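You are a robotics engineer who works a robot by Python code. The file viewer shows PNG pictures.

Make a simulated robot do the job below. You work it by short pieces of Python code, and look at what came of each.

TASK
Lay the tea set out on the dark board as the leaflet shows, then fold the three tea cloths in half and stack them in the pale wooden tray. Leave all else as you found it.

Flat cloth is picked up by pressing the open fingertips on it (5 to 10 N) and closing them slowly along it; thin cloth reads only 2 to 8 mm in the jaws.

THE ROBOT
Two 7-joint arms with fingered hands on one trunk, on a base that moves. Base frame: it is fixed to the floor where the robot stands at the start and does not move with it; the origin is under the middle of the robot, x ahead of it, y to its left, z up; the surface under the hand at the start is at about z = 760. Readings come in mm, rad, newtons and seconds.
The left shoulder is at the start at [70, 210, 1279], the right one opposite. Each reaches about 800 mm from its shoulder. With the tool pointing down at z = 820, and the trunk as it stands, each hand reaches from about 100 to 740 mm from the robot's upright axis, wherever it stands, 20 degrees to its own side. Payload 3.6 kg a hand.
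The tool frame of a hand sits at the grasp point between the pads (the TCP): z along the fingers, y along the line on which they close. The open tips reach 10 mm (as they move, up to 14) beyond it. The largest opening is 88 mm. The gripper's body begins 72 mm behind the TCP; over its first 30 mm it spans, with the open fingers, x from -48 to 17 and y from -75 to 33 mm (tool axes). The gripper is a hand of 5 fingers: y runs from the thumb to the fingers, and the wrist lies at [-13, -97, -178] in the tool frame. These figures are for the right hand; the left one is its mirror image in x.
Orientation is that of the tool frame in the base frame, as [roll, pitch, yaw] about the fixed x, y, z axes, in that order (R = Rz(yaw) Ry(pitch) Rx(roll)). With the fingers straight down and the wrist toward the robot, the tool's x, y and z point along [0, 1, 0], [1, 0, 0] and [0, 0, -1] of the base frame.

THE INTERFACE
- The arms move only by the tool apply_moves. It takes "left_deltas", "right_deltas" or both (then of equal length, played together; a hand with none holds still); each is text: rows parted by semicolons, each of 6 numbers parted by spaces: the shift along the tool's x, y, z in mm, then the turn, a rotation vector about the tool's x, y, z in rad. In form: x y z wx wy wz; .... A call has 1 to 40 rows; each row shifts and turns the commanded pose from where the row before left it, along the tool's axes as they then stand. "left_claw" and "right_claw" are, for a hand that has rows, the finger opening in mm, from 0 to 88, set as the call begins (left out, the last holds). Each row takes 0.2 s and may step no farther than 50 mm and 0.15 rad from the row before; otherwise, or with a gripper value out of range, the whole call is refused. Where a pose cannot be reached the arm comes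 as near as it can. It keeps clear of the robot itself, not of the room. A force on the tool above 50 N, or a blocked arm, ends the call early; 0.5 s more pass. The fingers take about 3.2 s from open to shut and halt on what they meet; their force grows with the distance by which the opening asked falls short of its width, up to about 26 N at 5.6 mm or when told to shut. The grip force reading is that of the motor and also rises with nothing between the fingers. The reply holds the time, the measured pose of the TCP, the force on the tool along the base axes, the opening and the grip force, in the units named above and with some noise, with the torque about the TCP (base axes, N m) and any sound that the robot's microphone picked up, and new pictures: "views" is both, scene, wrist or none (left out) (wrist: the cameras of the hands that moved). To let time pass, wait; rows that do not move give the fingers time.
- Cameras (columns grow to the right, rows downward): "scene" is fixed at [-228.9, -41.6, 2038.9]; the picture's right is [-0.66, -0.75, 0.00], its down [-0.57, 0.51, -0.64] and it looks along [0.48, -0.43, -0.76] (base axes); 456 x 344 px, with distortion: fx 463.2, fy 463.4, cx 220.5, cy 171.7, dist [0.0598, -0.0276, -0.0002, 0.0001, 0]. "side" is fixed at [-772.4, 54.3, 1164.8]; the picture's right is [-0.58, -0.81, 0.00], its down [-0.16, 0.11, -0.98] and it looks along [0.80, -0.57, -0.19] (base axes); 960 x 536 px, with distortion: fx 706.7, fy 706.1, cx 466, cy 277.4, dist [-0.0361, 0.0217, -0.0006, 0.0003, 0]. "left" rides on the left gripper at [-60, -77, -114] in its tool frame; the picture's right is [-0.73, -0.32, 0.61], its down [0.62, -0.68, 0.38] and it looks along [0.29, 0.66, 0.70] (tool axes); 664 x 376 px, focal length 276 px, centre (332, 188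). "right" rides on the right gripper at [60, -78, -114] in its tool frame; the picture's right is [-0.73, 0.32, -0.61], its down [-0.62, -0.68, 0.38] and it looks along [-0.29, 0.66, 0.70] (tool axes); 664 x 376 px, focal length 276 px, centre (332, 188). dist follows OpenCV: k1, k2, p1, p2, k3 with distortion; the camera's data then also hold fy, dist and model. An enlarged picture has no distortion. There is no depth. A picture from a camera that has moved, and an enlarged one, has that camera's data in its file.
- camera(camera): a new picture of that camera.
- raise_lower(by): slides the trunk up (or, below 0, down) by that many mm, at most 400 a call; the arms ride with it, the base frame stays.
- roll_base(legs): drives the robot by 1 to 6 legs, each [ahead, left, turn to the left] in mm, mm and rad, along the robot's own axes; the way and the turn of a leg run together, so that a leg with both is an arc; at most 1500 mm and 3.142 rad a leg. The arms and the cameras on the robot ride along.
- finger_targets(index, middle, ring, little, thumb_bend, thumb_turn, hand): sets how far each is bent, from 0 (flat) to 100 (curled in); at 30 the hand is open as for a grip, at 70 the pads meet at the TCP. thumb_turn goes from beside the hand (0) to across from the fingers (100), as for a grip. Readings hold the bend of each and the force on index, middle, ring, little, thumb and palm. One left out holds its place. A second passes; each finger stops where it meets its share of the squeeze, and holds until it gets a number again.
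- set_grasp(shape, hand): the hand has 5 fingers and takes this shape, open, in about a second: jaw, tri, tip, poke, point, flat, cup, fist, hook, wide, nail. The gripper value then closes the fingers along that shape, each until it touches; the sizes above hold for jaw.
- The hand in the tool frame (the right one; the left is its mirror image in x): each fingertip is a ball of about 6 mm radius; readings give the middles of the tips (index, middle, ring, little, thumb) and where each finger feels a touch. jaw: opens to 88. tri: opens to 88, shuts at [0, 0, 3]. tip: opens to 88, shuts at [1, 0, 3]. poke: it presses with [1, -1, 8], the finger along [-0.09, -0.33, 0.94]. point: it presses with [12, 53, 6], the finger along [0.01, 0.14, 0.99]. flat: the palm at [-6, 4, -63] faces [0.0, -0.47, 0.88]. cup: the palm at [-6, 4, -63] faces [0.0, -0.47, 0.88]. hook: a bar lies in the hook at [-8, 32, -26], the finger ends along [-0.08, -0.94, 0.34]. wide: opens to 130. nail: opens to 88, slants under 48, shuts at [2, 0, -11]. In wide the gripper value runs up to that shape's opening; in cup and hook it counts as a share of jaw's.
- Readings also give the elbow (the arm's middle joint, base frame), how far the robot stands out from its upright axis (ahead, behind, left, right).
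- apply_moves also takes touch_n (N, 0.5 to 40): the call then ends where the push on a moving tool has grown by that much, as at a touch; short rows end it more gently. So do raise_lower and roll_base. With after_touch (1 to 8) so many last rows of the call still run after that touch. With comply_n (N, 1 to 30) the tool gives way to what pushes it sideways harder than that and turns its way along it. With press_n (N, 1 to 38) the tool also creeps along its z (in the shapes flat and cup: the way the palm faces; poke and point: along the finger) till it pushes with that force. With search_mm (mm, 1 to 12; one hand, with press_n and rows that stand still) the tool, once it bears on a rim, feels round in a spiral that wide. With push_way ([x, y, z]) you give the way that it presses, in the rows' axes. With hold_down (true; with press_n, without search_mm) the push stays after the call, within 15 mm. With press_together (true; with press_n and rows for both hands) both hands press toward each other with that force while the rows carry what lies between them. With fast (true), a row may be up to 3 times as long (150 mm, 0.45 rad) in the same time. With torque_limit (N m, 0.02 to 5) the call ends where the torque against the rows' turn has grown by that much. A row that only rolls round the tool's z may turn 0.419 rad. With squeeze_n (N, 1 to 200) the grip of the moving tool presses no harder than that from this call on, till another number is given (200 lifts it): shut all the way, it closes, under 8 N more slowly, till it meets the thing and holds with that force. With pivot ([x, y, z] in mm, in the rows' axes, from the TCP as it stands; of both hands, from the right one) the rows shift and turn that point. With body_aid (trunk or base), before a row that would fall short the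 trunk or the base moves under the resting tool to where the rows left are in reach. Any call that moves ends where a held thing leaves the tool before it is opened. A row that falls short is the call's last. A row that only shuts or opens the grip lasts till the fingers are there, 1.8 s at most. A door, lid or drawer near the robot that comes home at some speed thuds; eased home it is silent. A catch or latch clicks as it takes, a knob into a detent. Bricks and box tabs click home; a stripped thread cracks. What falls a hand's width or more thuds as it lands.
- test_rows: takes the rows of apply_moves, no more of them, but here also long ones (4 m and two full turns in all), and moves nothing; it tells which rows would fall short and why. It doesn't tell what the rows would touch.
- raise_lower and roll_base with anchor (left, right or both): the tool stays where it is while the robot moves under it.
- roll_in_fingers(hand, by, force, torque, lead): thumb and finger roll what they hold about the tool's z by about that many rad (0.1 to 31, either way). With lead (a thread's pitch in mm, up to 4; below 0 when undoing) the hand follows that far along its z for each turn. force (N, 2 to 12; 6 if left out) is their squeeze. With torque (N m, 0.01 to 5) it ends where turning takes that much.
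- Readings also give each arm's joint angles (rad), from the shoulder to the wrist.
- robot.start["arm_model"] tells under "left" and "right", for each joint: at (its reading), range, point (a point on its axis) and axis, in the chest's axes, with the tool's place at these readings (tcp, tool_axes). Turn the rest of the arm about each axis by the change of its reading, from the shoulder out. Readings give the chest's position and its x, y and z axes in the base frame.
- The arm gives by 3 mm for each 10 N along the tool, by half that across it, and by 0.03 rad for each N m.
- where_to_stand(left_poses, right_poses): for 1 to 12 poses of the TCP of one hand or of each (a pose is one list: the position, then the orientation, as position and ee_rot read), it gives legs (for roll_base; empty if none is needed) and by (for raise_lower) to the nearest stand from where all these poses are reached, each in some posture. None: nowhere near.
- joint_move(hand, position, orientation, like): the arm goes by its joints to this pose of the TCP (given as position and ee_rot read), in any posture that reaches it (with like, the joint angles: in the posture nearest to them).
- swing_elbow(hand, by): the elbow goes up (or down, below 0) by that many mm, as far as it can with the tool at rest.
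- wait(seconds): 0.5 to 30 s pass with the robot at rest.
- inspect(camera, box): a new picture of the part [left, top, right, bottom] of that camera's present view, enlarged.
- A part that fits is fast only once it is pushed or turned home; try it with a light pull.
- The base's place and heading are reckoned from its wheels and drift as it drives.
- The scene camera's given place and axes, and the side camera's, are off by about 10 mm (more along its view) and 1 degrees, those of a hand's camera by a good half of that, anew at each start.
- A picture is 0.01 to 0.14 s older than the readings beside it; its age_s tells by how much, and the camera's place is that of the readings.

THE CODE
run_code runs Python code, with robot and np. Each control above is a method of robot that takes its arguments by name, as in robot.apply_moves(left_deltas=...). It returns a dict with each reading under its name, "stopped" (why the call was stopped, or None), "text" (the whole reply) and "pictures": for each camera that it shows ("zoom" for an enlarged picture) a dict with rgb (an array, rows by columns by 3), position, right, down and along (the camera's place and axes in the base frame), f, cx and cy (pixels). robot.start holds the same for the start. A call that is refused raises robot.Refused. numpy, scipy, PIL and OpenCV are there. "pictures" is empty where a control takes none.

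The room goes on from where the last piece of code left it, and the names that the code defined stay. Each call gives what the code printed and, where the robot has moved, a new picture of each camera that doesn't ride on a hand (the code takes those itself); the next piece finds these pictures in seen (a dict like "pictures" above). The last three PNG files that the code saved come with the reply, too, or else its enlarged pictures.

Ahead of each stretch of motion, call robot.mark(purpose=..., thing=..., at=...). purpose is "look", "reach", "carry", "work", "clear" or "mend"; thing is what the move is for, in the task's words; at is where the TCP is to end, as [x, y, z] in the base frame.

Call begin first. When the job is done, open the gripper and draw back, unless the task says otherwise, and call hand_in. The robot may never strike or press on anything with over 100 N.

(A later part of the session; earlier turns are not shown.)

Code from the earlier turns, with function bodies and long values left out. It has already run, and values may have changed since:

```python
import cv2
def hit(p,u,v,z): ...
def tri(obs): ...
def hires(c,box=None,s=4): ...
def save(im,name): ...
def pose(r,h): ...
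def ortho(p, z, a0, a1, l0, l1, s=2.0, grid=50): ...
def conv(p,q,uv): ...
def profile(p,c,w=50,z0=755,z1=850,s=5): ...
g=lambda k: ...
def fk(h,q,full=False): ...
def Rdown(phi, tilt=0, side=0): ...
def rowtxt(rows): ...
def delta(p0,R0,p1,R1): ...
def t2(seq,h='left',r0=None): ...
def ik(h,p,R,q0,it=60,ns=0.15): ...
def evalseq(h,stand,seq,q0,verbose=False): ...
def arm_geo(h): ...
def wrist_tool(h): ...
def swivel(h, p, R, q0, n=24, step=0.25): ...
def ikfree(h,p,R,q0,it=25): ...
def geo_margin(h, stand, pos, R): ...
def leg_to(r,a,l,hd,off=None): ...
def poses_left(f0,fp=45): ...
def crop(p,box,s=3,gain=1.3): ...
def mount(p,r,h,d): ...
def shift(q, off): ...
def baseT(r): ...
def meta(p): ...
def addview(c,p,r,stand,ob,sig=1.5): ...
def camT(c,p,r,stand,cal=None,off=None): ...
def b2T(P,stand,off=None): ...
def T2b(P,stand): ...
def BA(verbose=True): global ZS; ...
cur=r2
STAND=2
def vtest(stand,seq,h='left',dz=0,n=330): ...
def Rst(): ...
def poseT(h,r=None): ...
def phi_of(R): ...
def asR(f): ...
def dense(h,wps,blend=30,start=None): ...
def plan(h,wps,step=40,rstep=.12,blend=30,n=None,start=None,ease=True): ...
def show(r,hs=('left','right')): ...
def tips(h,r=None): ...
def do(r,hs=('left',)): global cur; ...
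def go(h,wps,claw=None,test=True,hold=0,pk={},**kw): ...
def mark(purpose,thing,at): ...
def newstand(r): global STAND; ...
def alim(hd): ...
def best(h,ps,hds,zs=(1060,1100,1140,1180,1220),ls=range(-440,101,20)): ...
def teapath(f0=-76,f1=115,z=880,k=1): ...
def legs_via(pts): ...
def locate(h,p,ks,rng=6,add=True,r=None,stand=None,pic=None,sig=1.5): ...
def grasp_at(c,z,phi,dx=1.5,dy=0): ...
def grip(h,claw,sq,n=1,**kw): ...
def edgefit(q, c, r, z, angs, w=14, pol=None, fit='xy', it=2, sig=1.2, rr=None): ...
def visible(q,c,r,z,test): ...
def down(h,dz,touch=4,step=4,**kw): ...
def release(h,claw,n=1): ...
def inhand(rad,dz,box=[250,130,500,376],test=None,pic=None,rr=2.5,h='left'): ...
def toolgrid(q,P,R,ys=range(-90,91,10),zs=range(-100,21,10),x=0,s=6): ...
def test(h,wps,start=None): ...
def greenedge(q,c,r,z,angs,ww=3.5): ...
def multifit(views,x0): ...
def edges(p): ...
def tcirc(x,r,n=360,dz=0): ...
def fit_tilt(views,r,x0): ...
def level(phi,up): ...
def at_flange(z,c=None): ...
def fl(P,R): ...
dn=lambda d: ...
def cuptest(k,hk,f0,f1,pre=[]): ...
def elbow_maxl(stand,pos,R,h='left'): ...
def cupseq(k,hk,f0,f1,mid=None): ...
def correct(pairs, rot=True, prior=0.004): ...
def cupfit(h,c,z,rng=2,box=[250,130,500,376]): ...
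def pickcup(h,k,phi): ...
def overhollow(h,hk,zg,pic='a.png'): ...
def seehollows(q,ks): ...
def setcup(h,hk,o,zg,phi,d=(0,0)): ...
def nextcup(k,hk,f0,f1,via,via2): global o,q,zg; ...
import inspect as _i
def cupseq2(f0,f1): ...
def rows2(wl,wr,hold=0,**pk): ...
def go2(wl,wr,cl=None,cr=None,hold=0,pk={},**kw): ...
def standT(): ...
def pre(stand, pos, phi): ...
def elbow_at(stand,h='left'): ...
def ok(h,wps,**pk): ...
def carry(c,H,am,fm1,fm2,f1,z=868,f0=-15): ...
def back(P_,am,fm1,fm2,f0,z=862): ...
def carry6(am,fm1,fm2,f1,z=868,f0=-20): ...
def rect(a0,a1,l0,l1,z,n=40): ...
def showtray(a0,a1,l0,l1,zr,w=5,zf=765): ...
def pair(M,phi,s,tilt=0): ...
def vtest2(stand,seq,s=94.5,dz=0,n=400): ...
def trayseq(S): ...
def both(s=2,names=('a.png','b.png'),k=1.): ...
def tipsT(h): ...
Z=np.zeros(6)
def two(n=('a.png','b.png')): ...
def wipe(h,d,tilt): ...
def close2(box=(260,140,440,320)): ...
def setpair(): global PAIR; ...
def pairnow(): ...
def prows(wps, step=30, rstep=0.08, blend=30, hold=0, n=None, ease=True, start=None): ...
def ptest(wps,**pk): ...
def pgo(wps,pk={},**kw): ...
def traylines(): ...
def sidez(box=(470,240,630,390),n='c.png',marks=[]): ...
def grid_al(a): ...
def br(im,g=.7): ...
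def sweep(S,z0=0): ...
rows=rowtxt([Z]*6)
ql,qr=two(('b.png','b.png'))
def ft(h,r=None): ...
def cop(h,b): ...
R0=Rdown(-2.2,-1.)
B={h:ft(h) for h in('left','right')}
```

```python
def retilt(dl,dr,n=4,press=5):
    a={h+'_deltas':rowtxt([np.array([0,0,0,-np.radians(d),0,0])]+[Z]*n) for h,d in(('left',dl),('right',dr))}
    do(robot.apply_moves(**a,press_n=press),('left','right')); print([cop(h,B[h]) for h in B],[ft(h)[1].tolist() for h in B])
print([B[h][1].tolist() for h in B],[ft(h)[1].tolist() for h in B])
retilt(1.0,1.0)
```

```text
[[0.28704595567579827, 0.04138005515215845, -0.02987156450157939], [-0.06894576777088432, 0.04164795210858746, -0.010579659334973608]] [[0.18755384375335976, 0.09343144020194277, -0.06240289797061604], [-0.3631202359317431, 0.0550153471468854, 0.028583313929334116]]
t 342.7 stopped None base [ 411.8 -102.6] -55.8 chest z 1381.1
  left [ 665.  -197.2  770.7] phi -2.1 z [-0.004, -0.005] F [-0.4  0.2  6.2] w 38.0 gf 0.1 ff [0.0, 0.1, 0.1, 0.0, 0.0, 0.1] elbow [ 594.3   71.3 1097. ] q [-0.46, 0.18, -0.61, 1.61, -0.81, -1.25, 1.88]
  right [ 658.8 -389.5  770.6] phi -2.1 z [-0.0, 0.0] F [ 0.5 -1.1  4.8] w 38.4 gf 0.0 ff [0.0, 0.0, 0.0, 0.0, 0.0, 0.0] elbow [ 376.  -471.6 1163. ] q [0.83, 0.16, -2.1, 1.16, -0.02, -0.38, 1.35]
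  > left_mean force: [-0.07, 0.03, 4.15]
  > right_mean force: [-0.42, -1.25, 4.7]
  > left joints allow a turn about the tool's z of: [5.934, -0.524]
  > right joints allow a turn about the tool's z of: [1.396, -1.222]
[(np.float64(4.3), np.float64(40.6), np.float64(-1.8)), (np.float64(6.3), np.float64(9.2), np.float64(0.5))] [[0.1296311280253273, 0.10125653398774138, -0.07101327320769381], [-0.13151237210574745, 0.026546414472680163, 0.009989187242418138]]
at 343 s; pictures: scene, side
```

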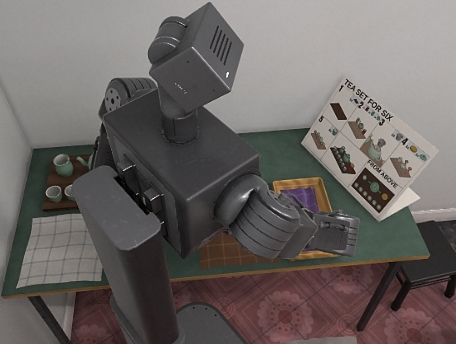

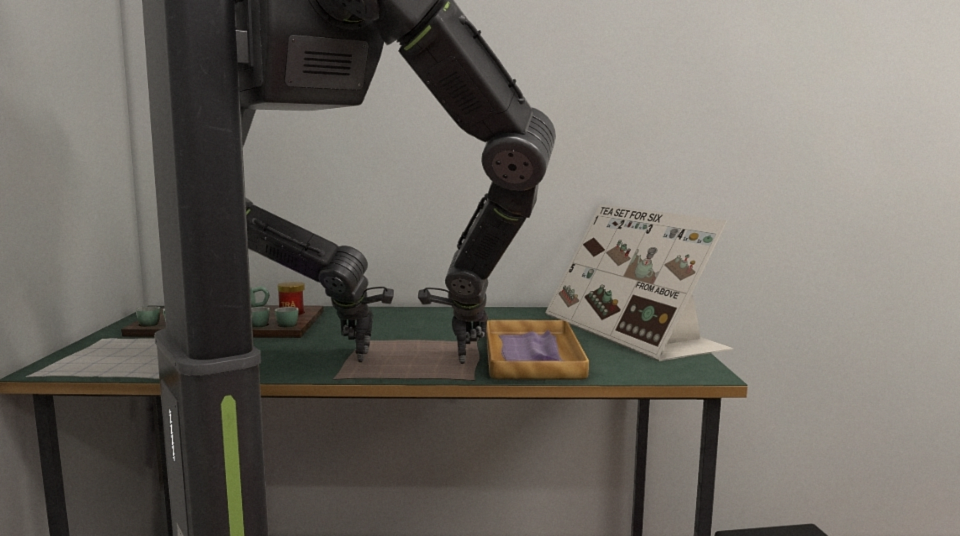

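```python
retilt(.7,.1,n=3,press=6)
rows=rowtxt([Z]*6)
do(robot.apply_moves(left_deltas=rows,right_deltas=rows,left_claw=0,right_claw=0,press_n=6,squeeze_n=7.5),('left','right'))
print(tips('left')[[0,4]],tips('right')[[0,4]])
close2(); ql,qr=two(('b.png','b.png'))
save(br(np.hstack([ortho(ql,761,560,800,-294,-144,s=3),ortho(qr,761,560,800,-444,-294,s=3)])),'b.png')
```

```text
t 343.7 stopped None base [ 411.7 -102.7] -55.8 chest z 1381.1
  left [ 664.7 -197.2  770.6] phi -2.1 z [0.003, -0.005] F [1.3 0.6 4.8] w 38.4 gf 0.1 ff [0.0, 0.0, 0.0, 0.1, 0.1, 0.1] elbow [ 593.5   70.7 1097. ] q [-0.46, 0.18, -0.61, 1.61, -0.82, -1.25, 1.89]
  right [ 658.6 -389.5  770.6] phi -2.0 z [-0.0, 0.0] F [-0.4 -1.9  5.4] w 38.2 gf 0.0 ff [0.1, 0.0, 0.1, 0.0, 0.1, 0.0] elbow [ 376.  -471.6 1163. ] q [0.83, 0.16, -2.1, 1.16, -0.02, -0.38, 1.35]
  > left_mean force: [0.71, -0.22, 5.01]
  > right_mean force: [-1.16, -1.24, 6.21]
  > left joints allow a turn about the tool's z of: [5.934, -0.524]
  > right joints allow a turn about the tool's z of: [1.396, -1.222]
[(np.float64(2.9), np.float64(-4.3), np.float64(-0.0)), (np.float64(6.9), np.float64(12.8), np.float64(-0.4))] [[0.2998904068311559, -0.005746854914094205, -0.011520310292702169], [-0.15429082679684616, 0.09482219661022837, -0.04003862880215567]]
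t 347.1 stopped None base [ 411.8 -102.6] -55.8 chest z 1381.1
  left [ 665.1 -197.9  770.1] phi -2.1 z [0.005, -0.007] F [ 1.4 -1.7  6.8] w 10.3 gf 7.2 ff [0.0, 0.0, 0.1, 0.0, 0.1, 0.1] elbow [ 593.5   70.7 1097. ] q [-0.46, 0.18, -0.61, 1.6, -0.83, -1.25, 1.89]
  right [ 659.8 -389.4  769.7] phi -2.0 z [0.002, 0.002] F [3.8 0.  4.6] w 13.8 gf 7.1 ff [0.1, 0.0, 0.0, 0.1, 0.0, 0.0] elbow [ 375.5 -470.8 1162. ] q [0.82, 0.16, -2.09, 1.15, -0.02, -0.38, 1.35]
  > left_mean force: [1.03, -1.68, 5.24]
  > right_mean force: [2.95, -3.39, 6.13]
  > left joints allow a turn about the tool's z of: [5.934, -0.524]
  > right joints allow a turn about the tool's z of: [1.396, -1.222]
[[-0.7  7.8  2.5]
 [-0.8 -5.  -0.3]] [[ 1.   9.3  2.1]
 [ 0.6 -5.6  0.2]]
at 347 s; pictures: scene, side, a.png, b.png
```

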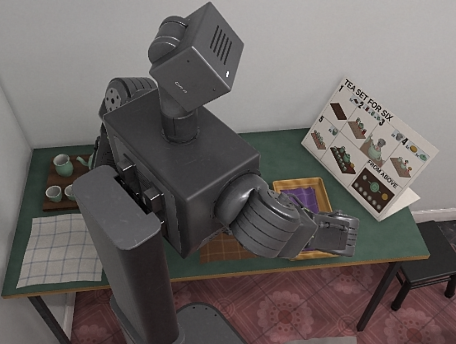

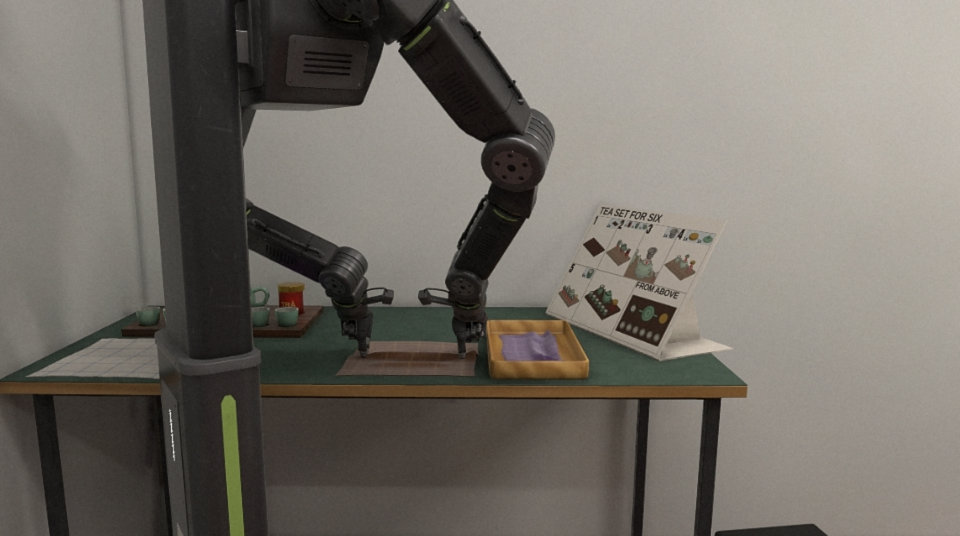

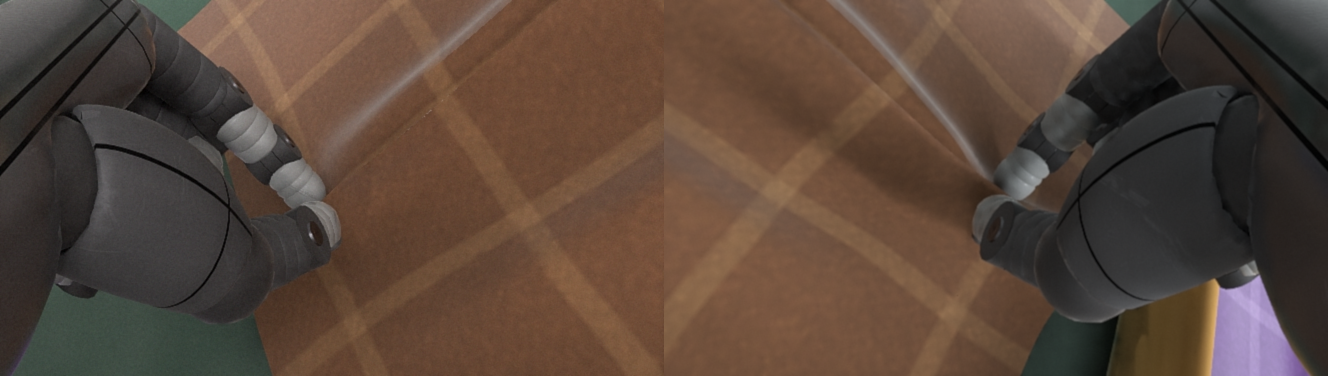

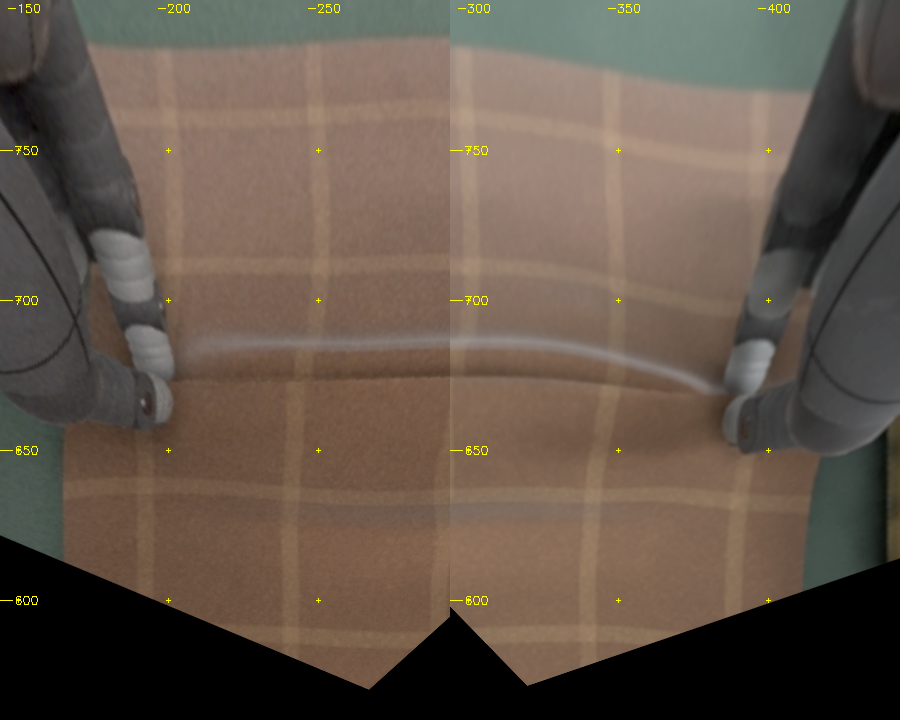

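```python
mark('work','brown tea cloth',(659,-389,890))
PL,RL=poseT('left'); PR,RR=poseT('right')
go2([(PL+[0,0,4],RL),(PL+[0,0,32],RL)],[(PR+[0,0,4],RR),(PR+[0,0,32],RR)],pk=dict(step=5))
print(tips('left')[[0,4]],tips('right')[[0,4]])
ql,qr=two()
```

```text
t 349.5 stopped None base [ 411.8 -102.6] -55.8 chest z 1381.4
  left [ 665.  -197.7  800.4] phi -2.1 z [0.005, -0.003] F [ 1.8 -1.2  1. ] w 9.0 gf 6.6 ff [0.0, 0.1, 0.1, 0.1, 0.0, 0.1] elbow [ 590.5   83.4 1103. ] q [-0.5, 0.19, -0.6, 1.74, -0.82, -1.32, 1.82]
  right [ 657.6 -389.4  798. ] phi -2.0 z [-0.004, 0.002] F [ 0.3 -0.6 -2.2] w 7.8 gf 8.0 ff [0.0, 0.0, 0.1, 0.1, 0.0, 0.0] elbow [ 365.3 -489.2 1175. ] q [0.87, 0.22, -2.07, 1.31, 0.07, -0.46, 1.25]
  > left joints allow a turn about the tool's z of: [2.793, -0.349]
  > right joints allow a turn about the tool's z of: [1.396, -1.571]
[[-0.5  5.3  2.4]
 [-0.8 -5.2  1.3]] [[ 0.8  6.   2. ]
 [ 1.1 -6.2  0.9]]
at 350 s; pictures: scene, side, a.png, b.png
```

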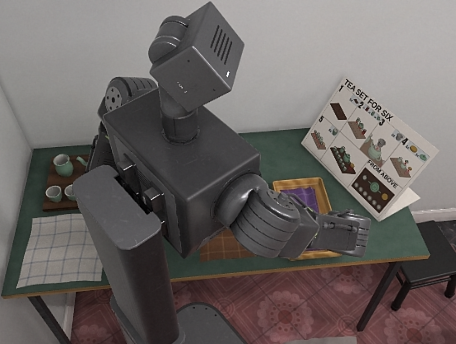

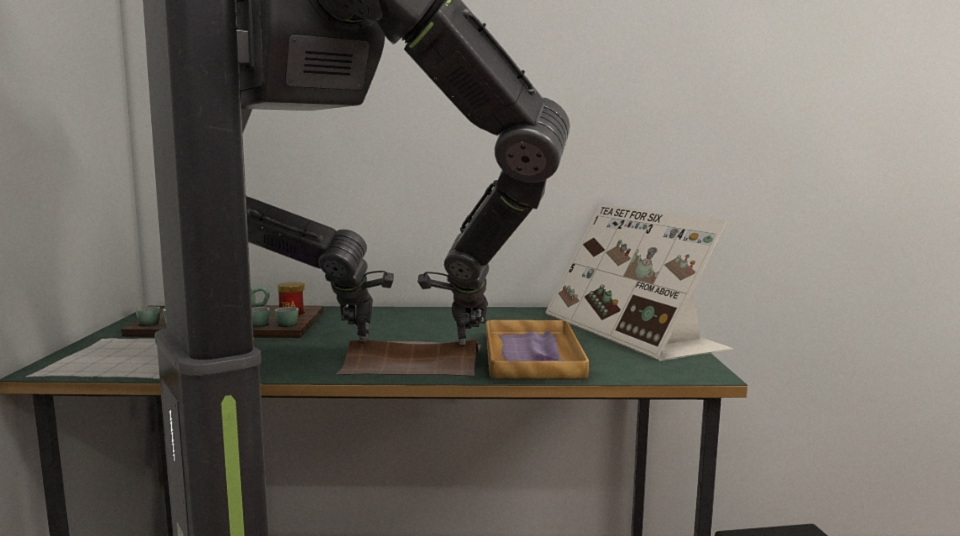

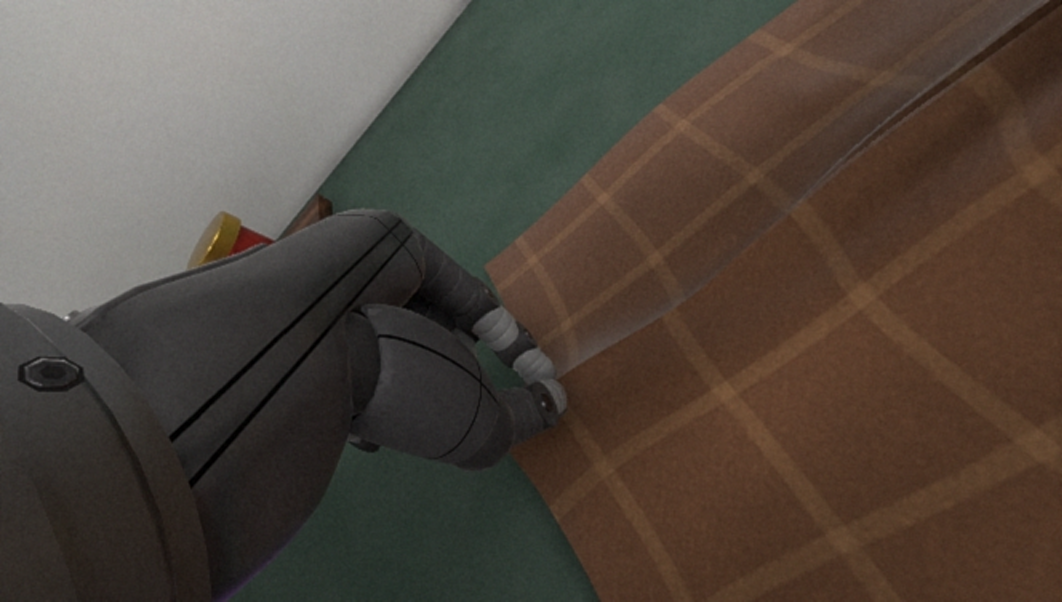

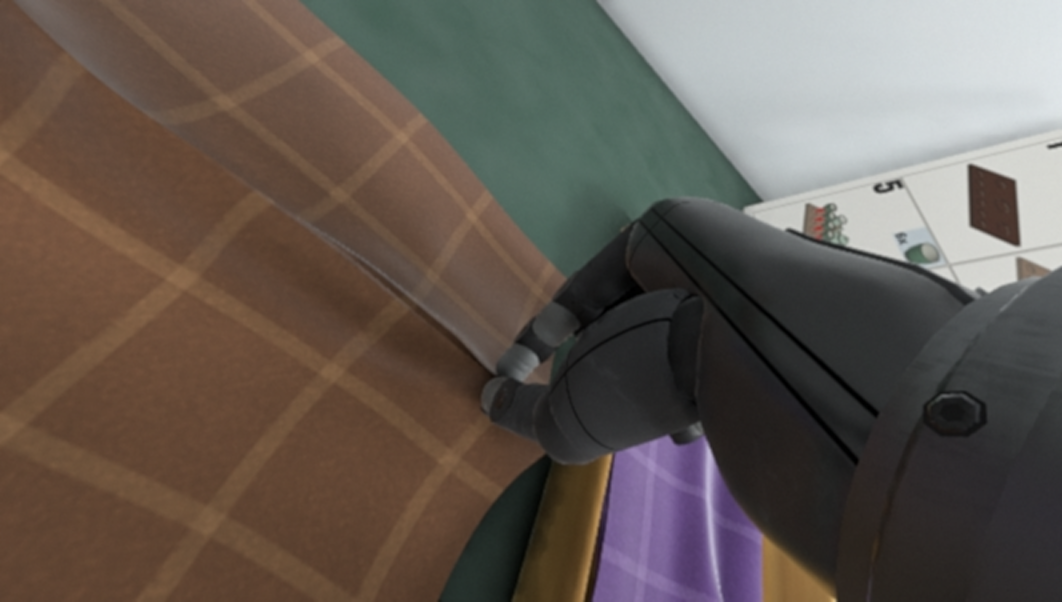

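```python
setpair(); PAIR['s']-=.4; M,ph=pairnow()
wp=[((M[0],M[1],892),ph,0),((680,-345,926),-38,0),((686,-405,930),-90,1)]
print(ptest(wp,step=20,rstep=.09,blend=25))
mark('carry','brown tea cloth',(591,-578,795))
pgo(wp,pk=dict(step=20,rstep=.09,blend=25))
print(tips('left')[[0,4]],tips('right')[[0,4]])
qs=sidez(box=(430,240,590,390),marks=grid_al(560))
ql,qr=two()
```

```text
pair [ 661.3 -293.6  799.2] -2.2 {'s': np.float64(95.91127410268302)}
OK 24
t 353.0 stopped stopped in row 16 (left hand): the held thing left the tool; the commanded pose is now the measured one base [ 411.7 -102.7] -55.8 chest z 1381.4
  left [ 755.7 -297.3  926.9] phi -50.1 z [0.003, -0.006] F [-2.1  1.5 -1.7] w 0.0 gf 2.6 ff [0.0, 0.1, 0.1, 0.1, 0.1, 0.0] elbow [ 675.1   79.1 1104. ] q [-0.36, 0.4, -0.37, 2.16, -0.19, -1.15, 0.7]
  right [ 610.  -417.9  927.8] phi -50.1 z [0.007, -0.003] F [-0.1 -0.3 -0.2] w 7.8 gf 7.2 ff [0.1, 0.0, 0.1, 0.0, 0.0, 0.0] elbow [ 318.3 -523.2 1199. ] q [0.92, 0.42, -1.89, 1.94, 0.12, -1.4, 1.77]
  > left joints allow a turn about the tool's z of: [5.061, -0.698]
  > right joints allow a turn about the tool's z of: [0.0, -1.571]
  > stopped in row 16 (left hand): the held thing left the tool; the commanded pose is now the measured one
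pair [ 682.9 -357.6  927.3] -50.4 189.1
[[-0.1  6.7  4.6]
 [ 0.1 -5.   2.9]] [[ 0.8  6.   2. ]
 [ 0.  -6.6  0.8]]
at 354 s; pictures: scene, side, c.png, a.png, b.png
```

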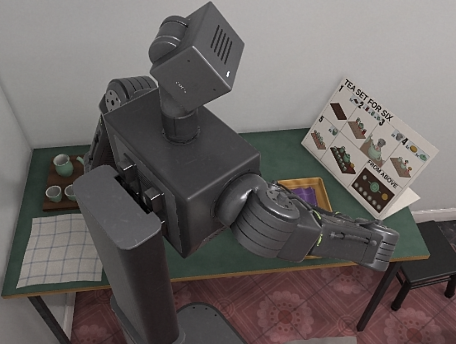

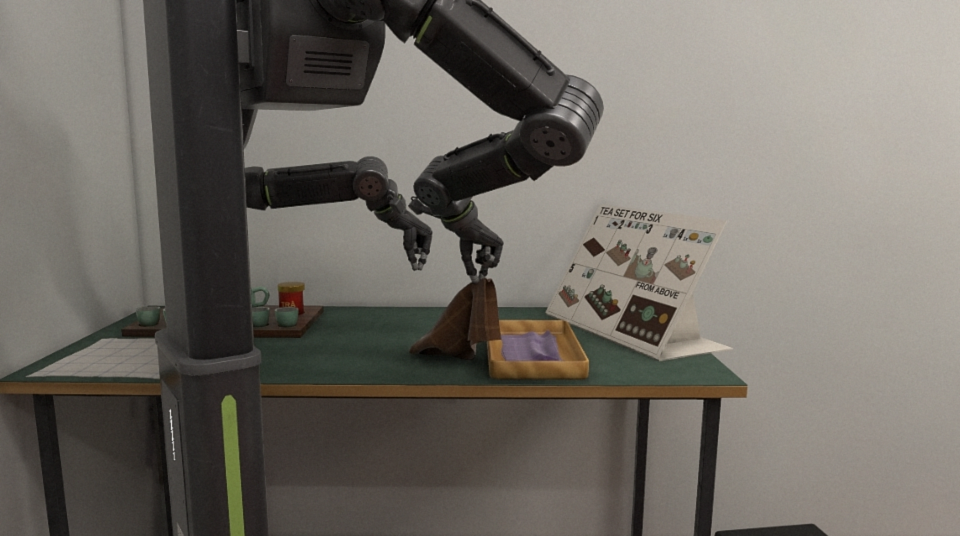

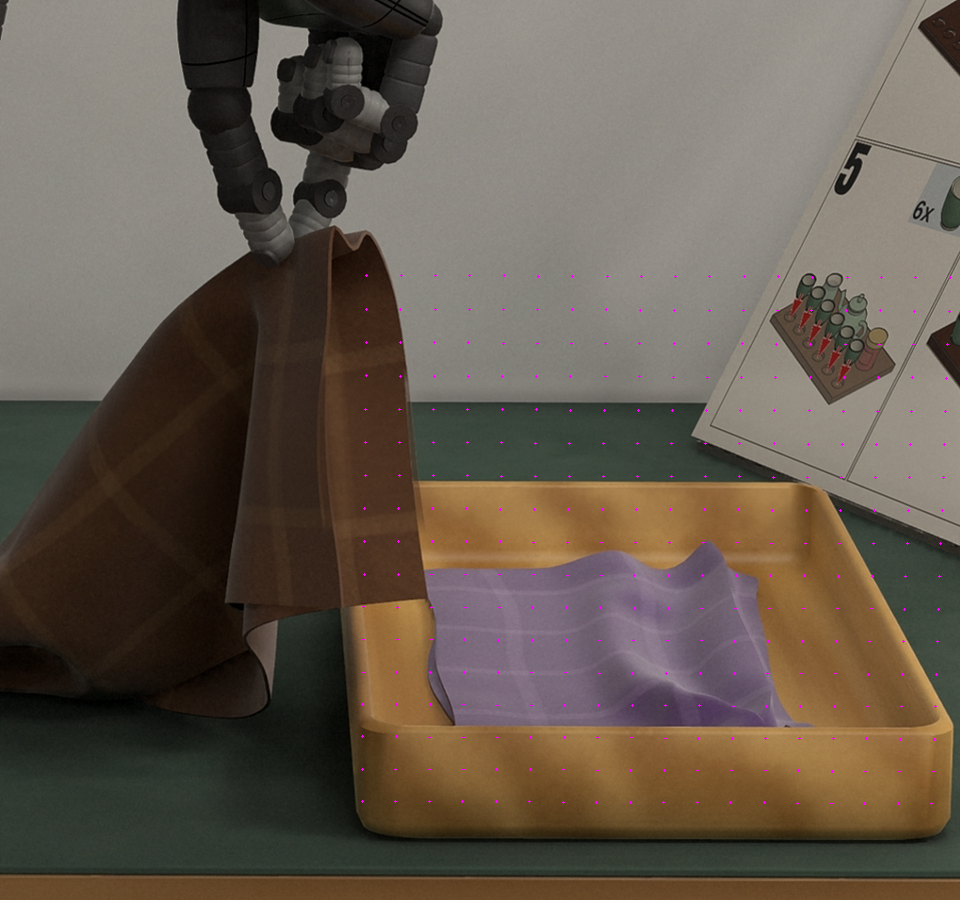

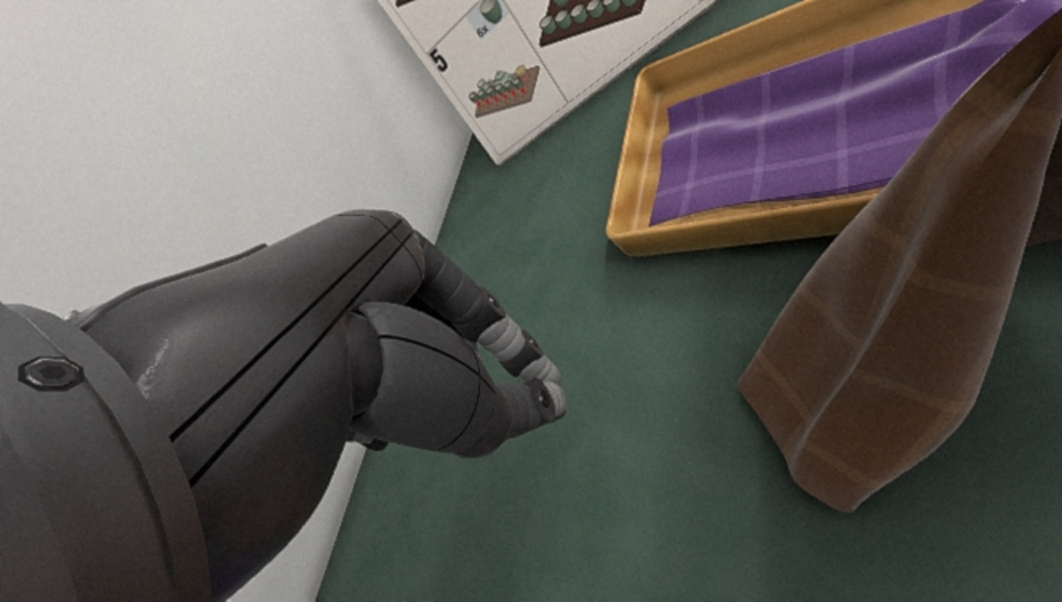

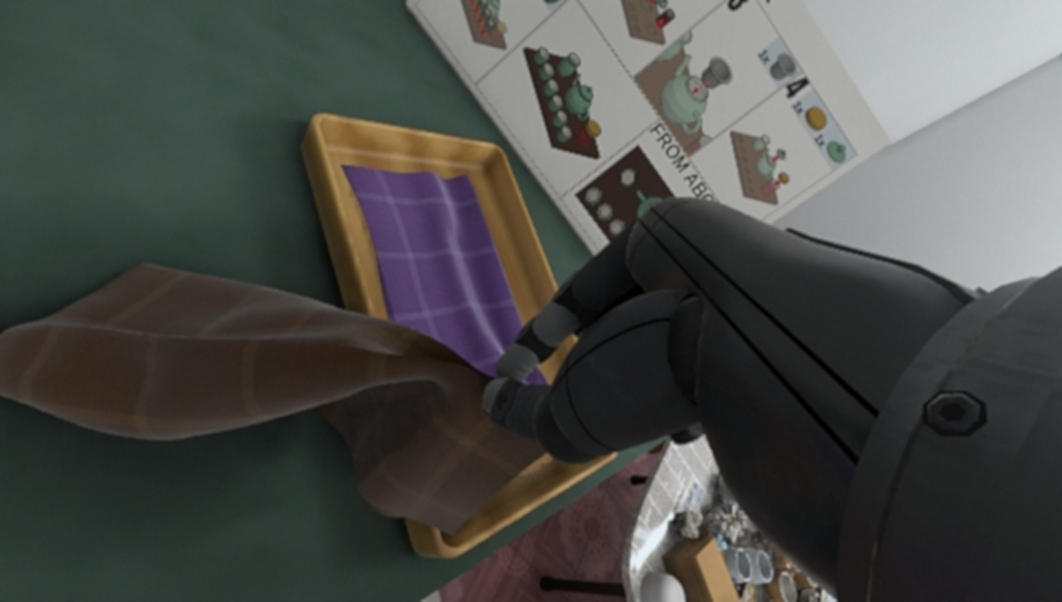

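```python
pl=hires('left',[400,0,664,376],s=3); ql=camT('left',pl,cur,STAND); pr=hires('right',[0,130,380,376],s=3); qr=camT('right',pr,cur,STAND)
save(br(pl['rgb'],.6),'a.png'); save(br(pr['rgb'],.55),'b.png')
ps=hires('side',[390,260,520,380],s=6); qs=camT('side',ps,cur,STAND); save(cv2.resize(br(ps['rgb'],.55),None,fx=1.4,fy=1.4,interpolation=cv2.INTER_CUBIC),'c.png')
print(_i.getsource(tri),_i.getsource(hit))
```

```text
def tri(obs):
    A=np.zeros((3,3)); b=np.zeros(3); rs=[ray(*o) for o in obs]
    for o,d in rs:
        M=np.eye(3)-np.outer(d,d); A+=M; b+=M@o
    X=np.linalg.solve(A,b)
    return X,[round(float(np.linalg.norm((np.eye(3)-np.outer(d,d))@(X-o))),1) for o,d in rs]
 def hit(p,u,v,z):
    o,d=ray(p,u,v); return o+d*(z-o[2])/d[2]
at 354 s; pictures: a.png, b.png, c.png
```

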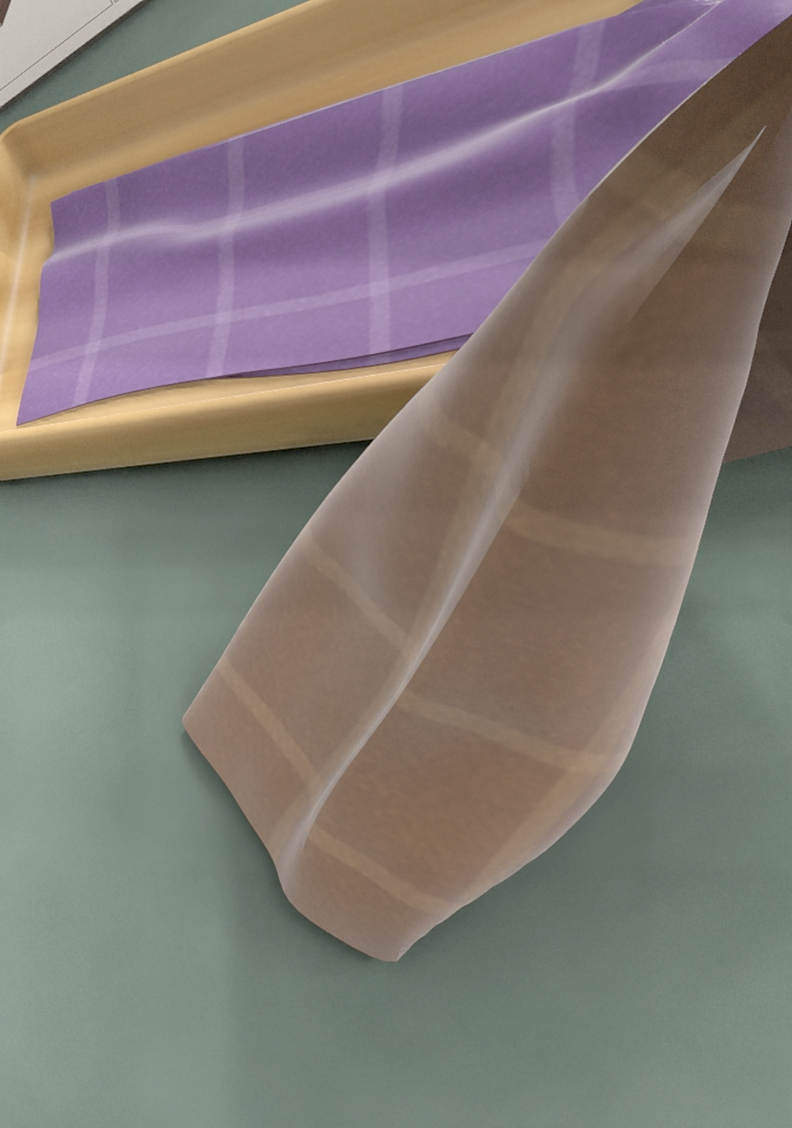

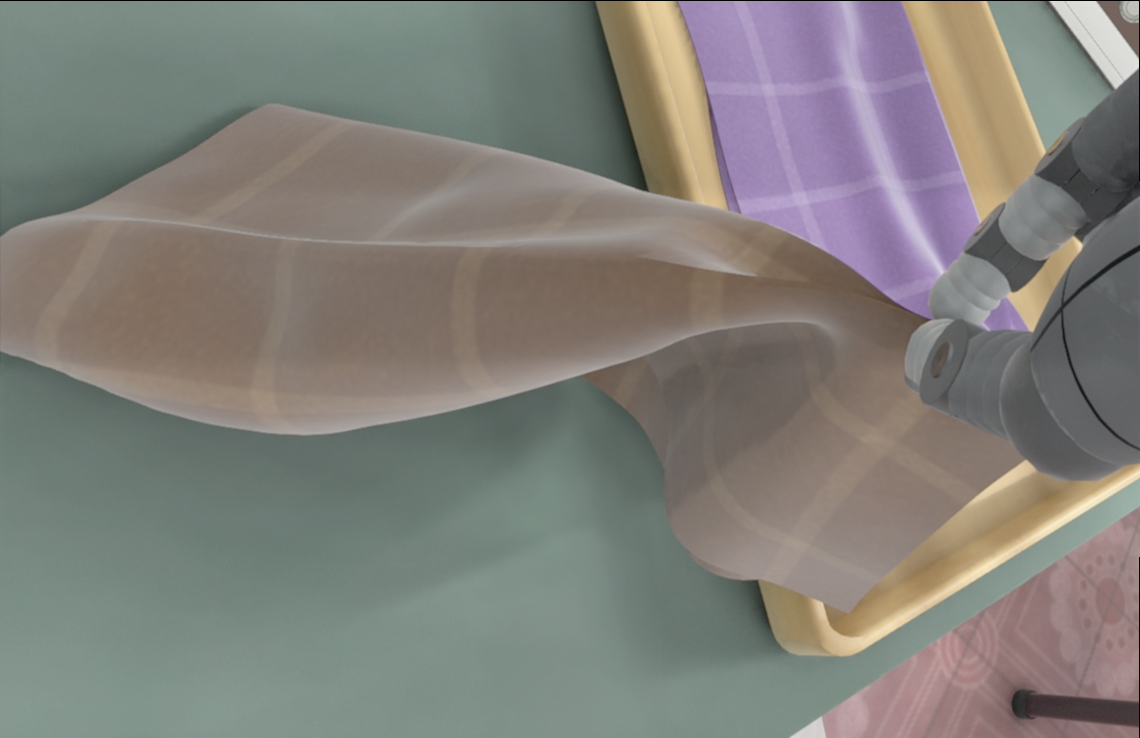

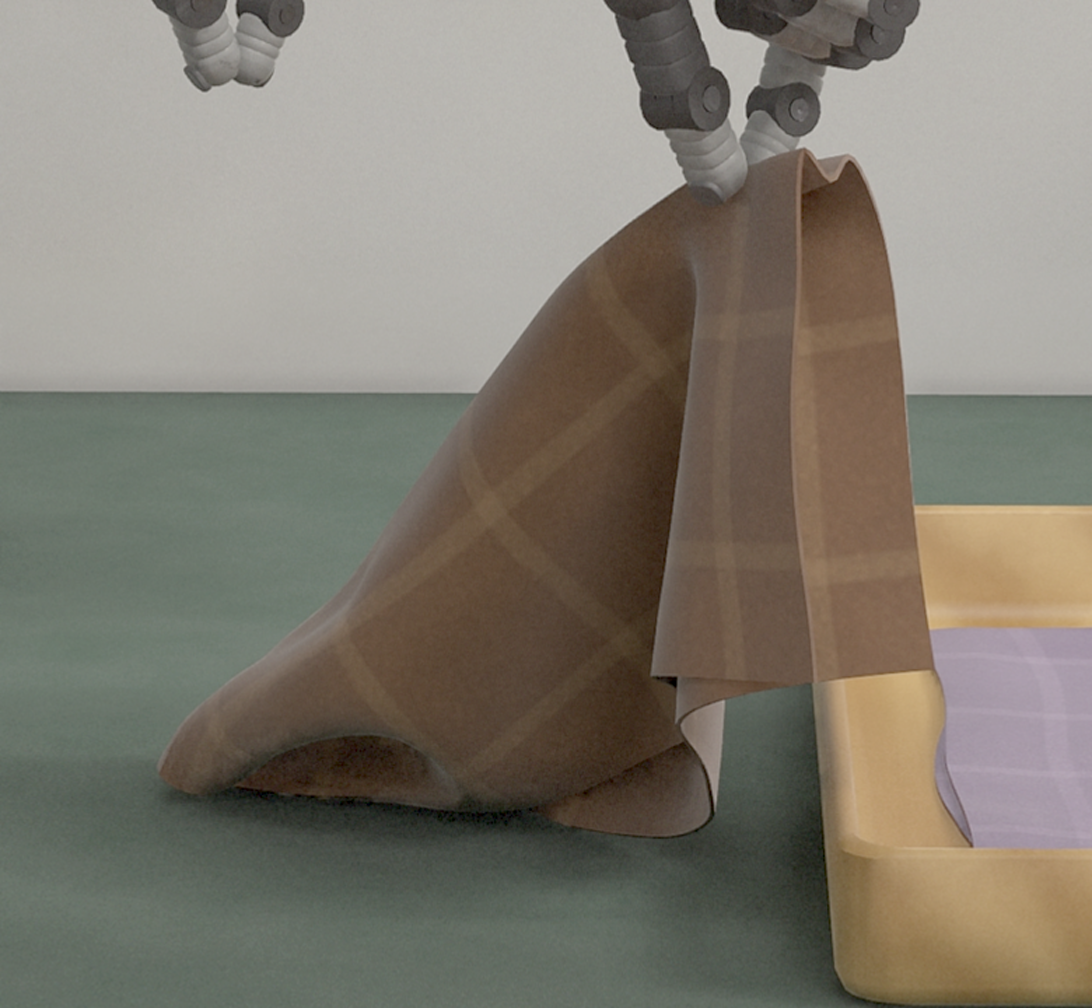

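```python
for n,a,b in[('1 near top',(312,828),(105,225)),('1 near x',(447,905),(45,340)),('1 far low',(320,787),(205,215)),('1 far end',(222,662),(340,128)),('2 near top',(400,698),(285,242)),('2 near x',(598,765),(265,408)),('2 far low',(408,648),(380,235)),('2 far end',(305,543),(485,152)),('3 near top',(510,520),(468,250)),('cornerA',(184,720),(270,104))]:
    print(n,*tri([(ql,*a),(qr,*b)]))
print(tri([(ql,598,765),(qr,265,408),(qs,340/1.4,625/1.4)]),tri([(ql,447,905),(qr,45,340),(qs,210/1.4,735/1.4)]))
print(ql['position'],qr['position'])
```

```text
1 near top [ 698.8 -310.1  790.2] [0.5, 0.5]
1 near x [ 672.6 -298.2  793.5] [1.4, 1.4]
1 far low [ 700.1 -324.4  781.9] [2.1, 2.1]
1 far end [ 724.6 -356.6  779.6] [1.2, 1.2]
2 near top [ 677.7 -336.9  823.3] [0.0, 0.0]
2 near x [ 646.  -329.3  809. ] [0.6, 0.6]
2 far low [ 677.8 -352.8  815.7] [1.8, 1.8]
2 far end [ 698.4 -380.1  814.4] [0.1, 0.1]
3 near top [ 657.7 -360.8  862.7] [0.0, 0.0]
cornerA [ 740.2 -343.2  762.1] [0.3, 0.3]
(array([ 645.7, -328.7,  813.4]), [0.9, 1.0, 0.2]) (array([ 674.7, -297.7,  780. ]), [2.3, 2.6, 1.2])
[ 659.3 -274.4 1045.9] [ 602.1 -321.6 1043.9]
at 354 s; pictures: none, as the robot has not moved
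```

```python
mark('mend','brown tea cloth',(700,-318,772))
PR,RR=poseT('right')
go2([((712,-306,840),Rdown(-44,0)),((702,-316,815),Rdown(-42,0))],[(PR+[0,0,-24],RR)],cl=42,hold=2,pk=dict(step=18,blend=12))
pl=hires('left',[250,60,664,376],s=3); ql=camT('left',pl,cur,STAND); pr=hires('right',[0,130,380,376],s=3); qr=camT('right',pr,cur,STAND)
save(br(pl['rgb'],.6),'a.png'); save(br(pr['rgb'],.55),'b.png')
ps=hires('side',[390,260,520,380],s=6); qs=camT('side',ps,cur,STAND); save(cv2.resize(br(ps['rgb'],.55),None,fx=1.4,fy=1.4,interpolation=cv2.INTER_CUBIC),'c.png')
B['left']=ft('left')
```

```text
t 356.3 stopped None base [ 411.8 -102.6] -55.8 chest z 1381.3
  left [ 701.6 -315.8  815.3] phi -42.0 z [0.003, 0.0] F [-0.9  1.4 -0.5] w 42.3 gf 0.1 ff [0.1, 0.1, 0.0, 0.1, 0.0, 0.1] elbow [ 634.7   37.6 1085. ] q [-0.29, 0.23, -0.56, 1.72, -0.54, -0.97, 1.07]
  right [ 609.5 -417.9  904.4] phi -50.0 z [0.006, -0.002] F [ 0.  -0.2 -0.2] w 7.8 gf 7.4 ff [0.0, 0.0, 0.0, 0.0, 0.0, 0.1] elbow [ 319.4 -516.1 1189. ] q [0.89, 0.4, -1.91, 1.87, 0.08, -1.35, 1.78]
  > left_mean force: [-0.09, 1.69, -1.15]
  > right_mean force: [-0.04, -0.23, -0.26]
  > left joints allow a turn about the tool's z of: [1.571, -0.349]
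  > right joints allow a turn about the tool's z of: [0.0, -6.283]
at 356 s; pictures: scene, side, a.png, b.png, c.png
```

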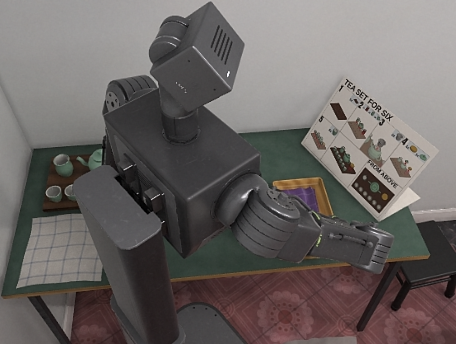

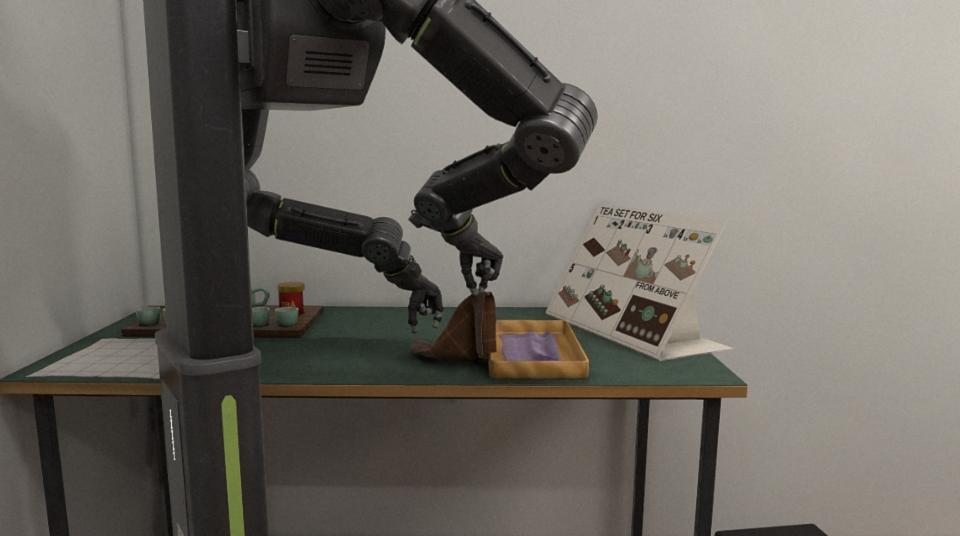

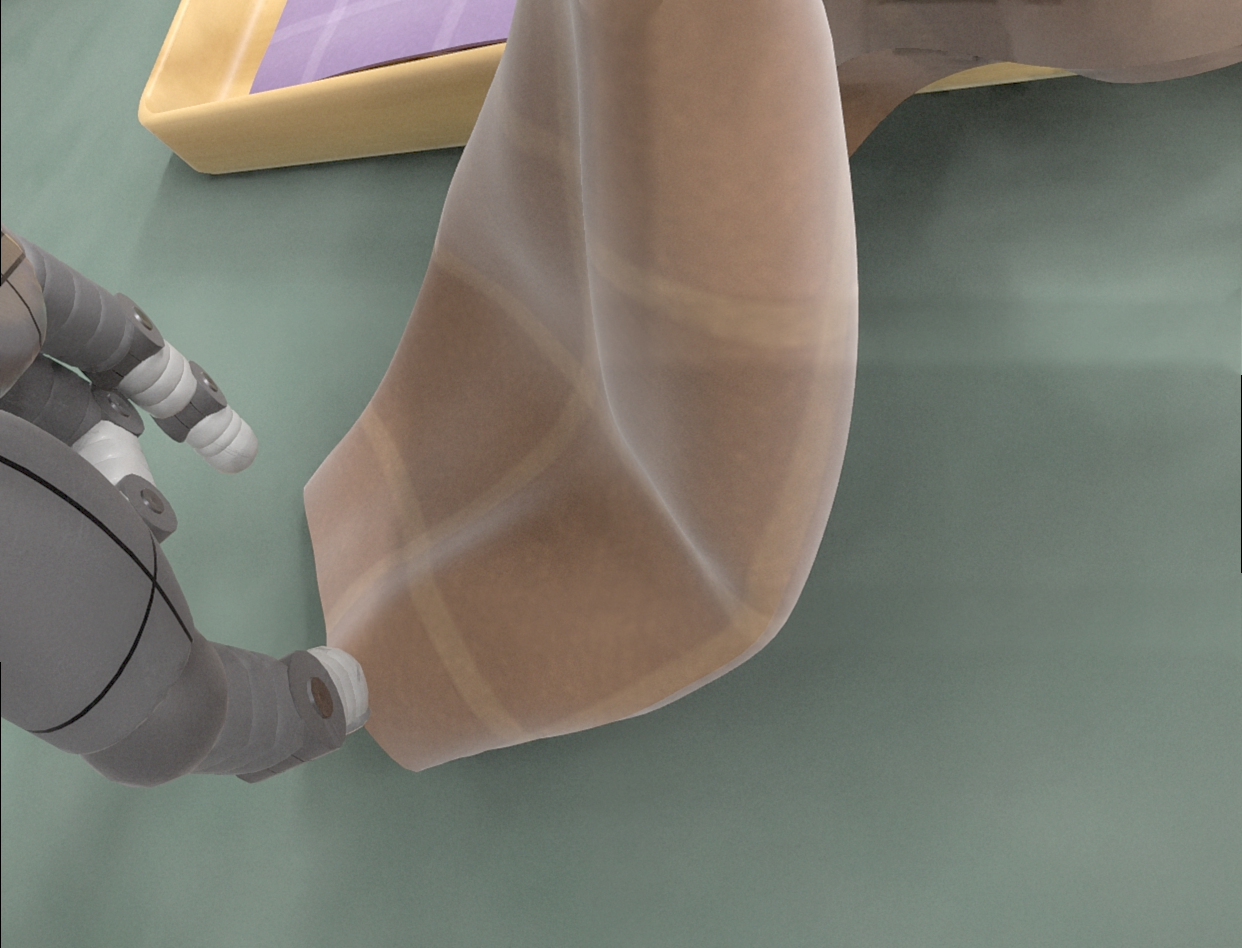

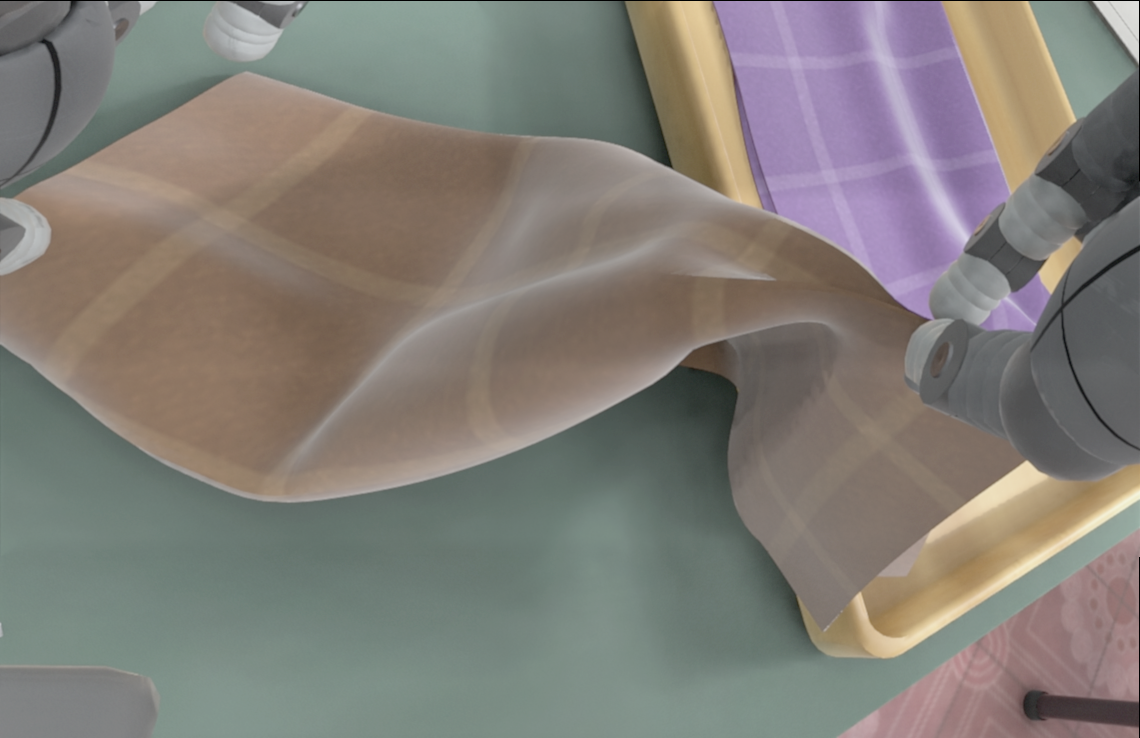

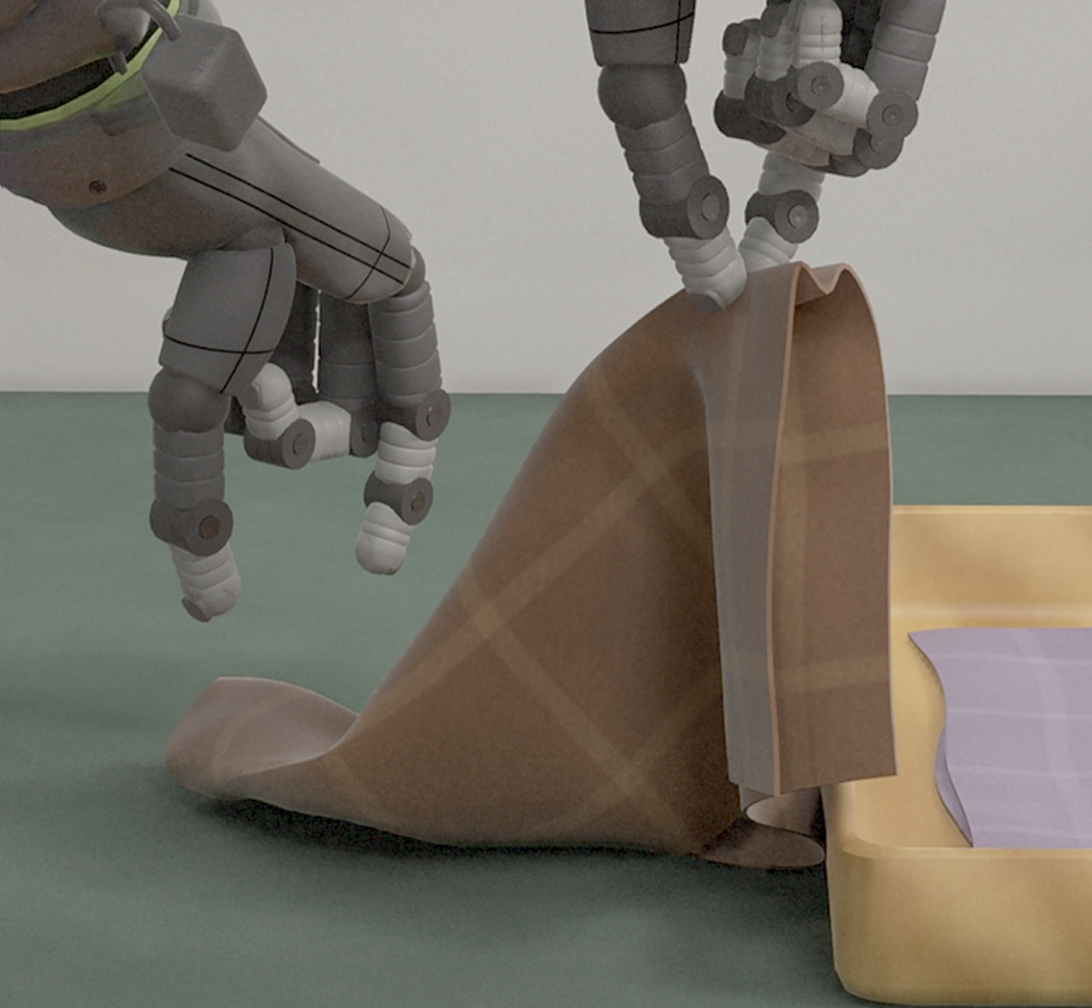

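```python
for n,a,b in[('mid x1',(415,548),(220,215)),('mid edge',(335,618),(80,168)),('near',(512,728),(65,372)),('far',(372,415),(355,115)),('mid x2',(585,385),(432,298)),('cornerA',(304,488),(246,72)),('near x2',(752,615),(280,482))]:
    print(n,*tri([(ql,*a),(qr,*b)]))
```

```text
mid x1 [ 694.7 -327.3  777.1] [0.9, 0.9]
mid edge [ 707.3 -307.6  779.7] [0.2, 0.2]
near [ 663.3 -301.2  783.4] [1.3, 1.3]
far [ 722.6 -357.5  767.2] [0.4, 0.4]
mid x2 [ 662.4 -361.5  791.5] [0.3, 0.3]
cornerA [ 737.7 -336.8  764.7] [1.1, 1.1]
near x2 [ 632.3 -330.   778. ] [0.7, 0.7]
at 356 s; pictures: none, as the robot has not moved
```

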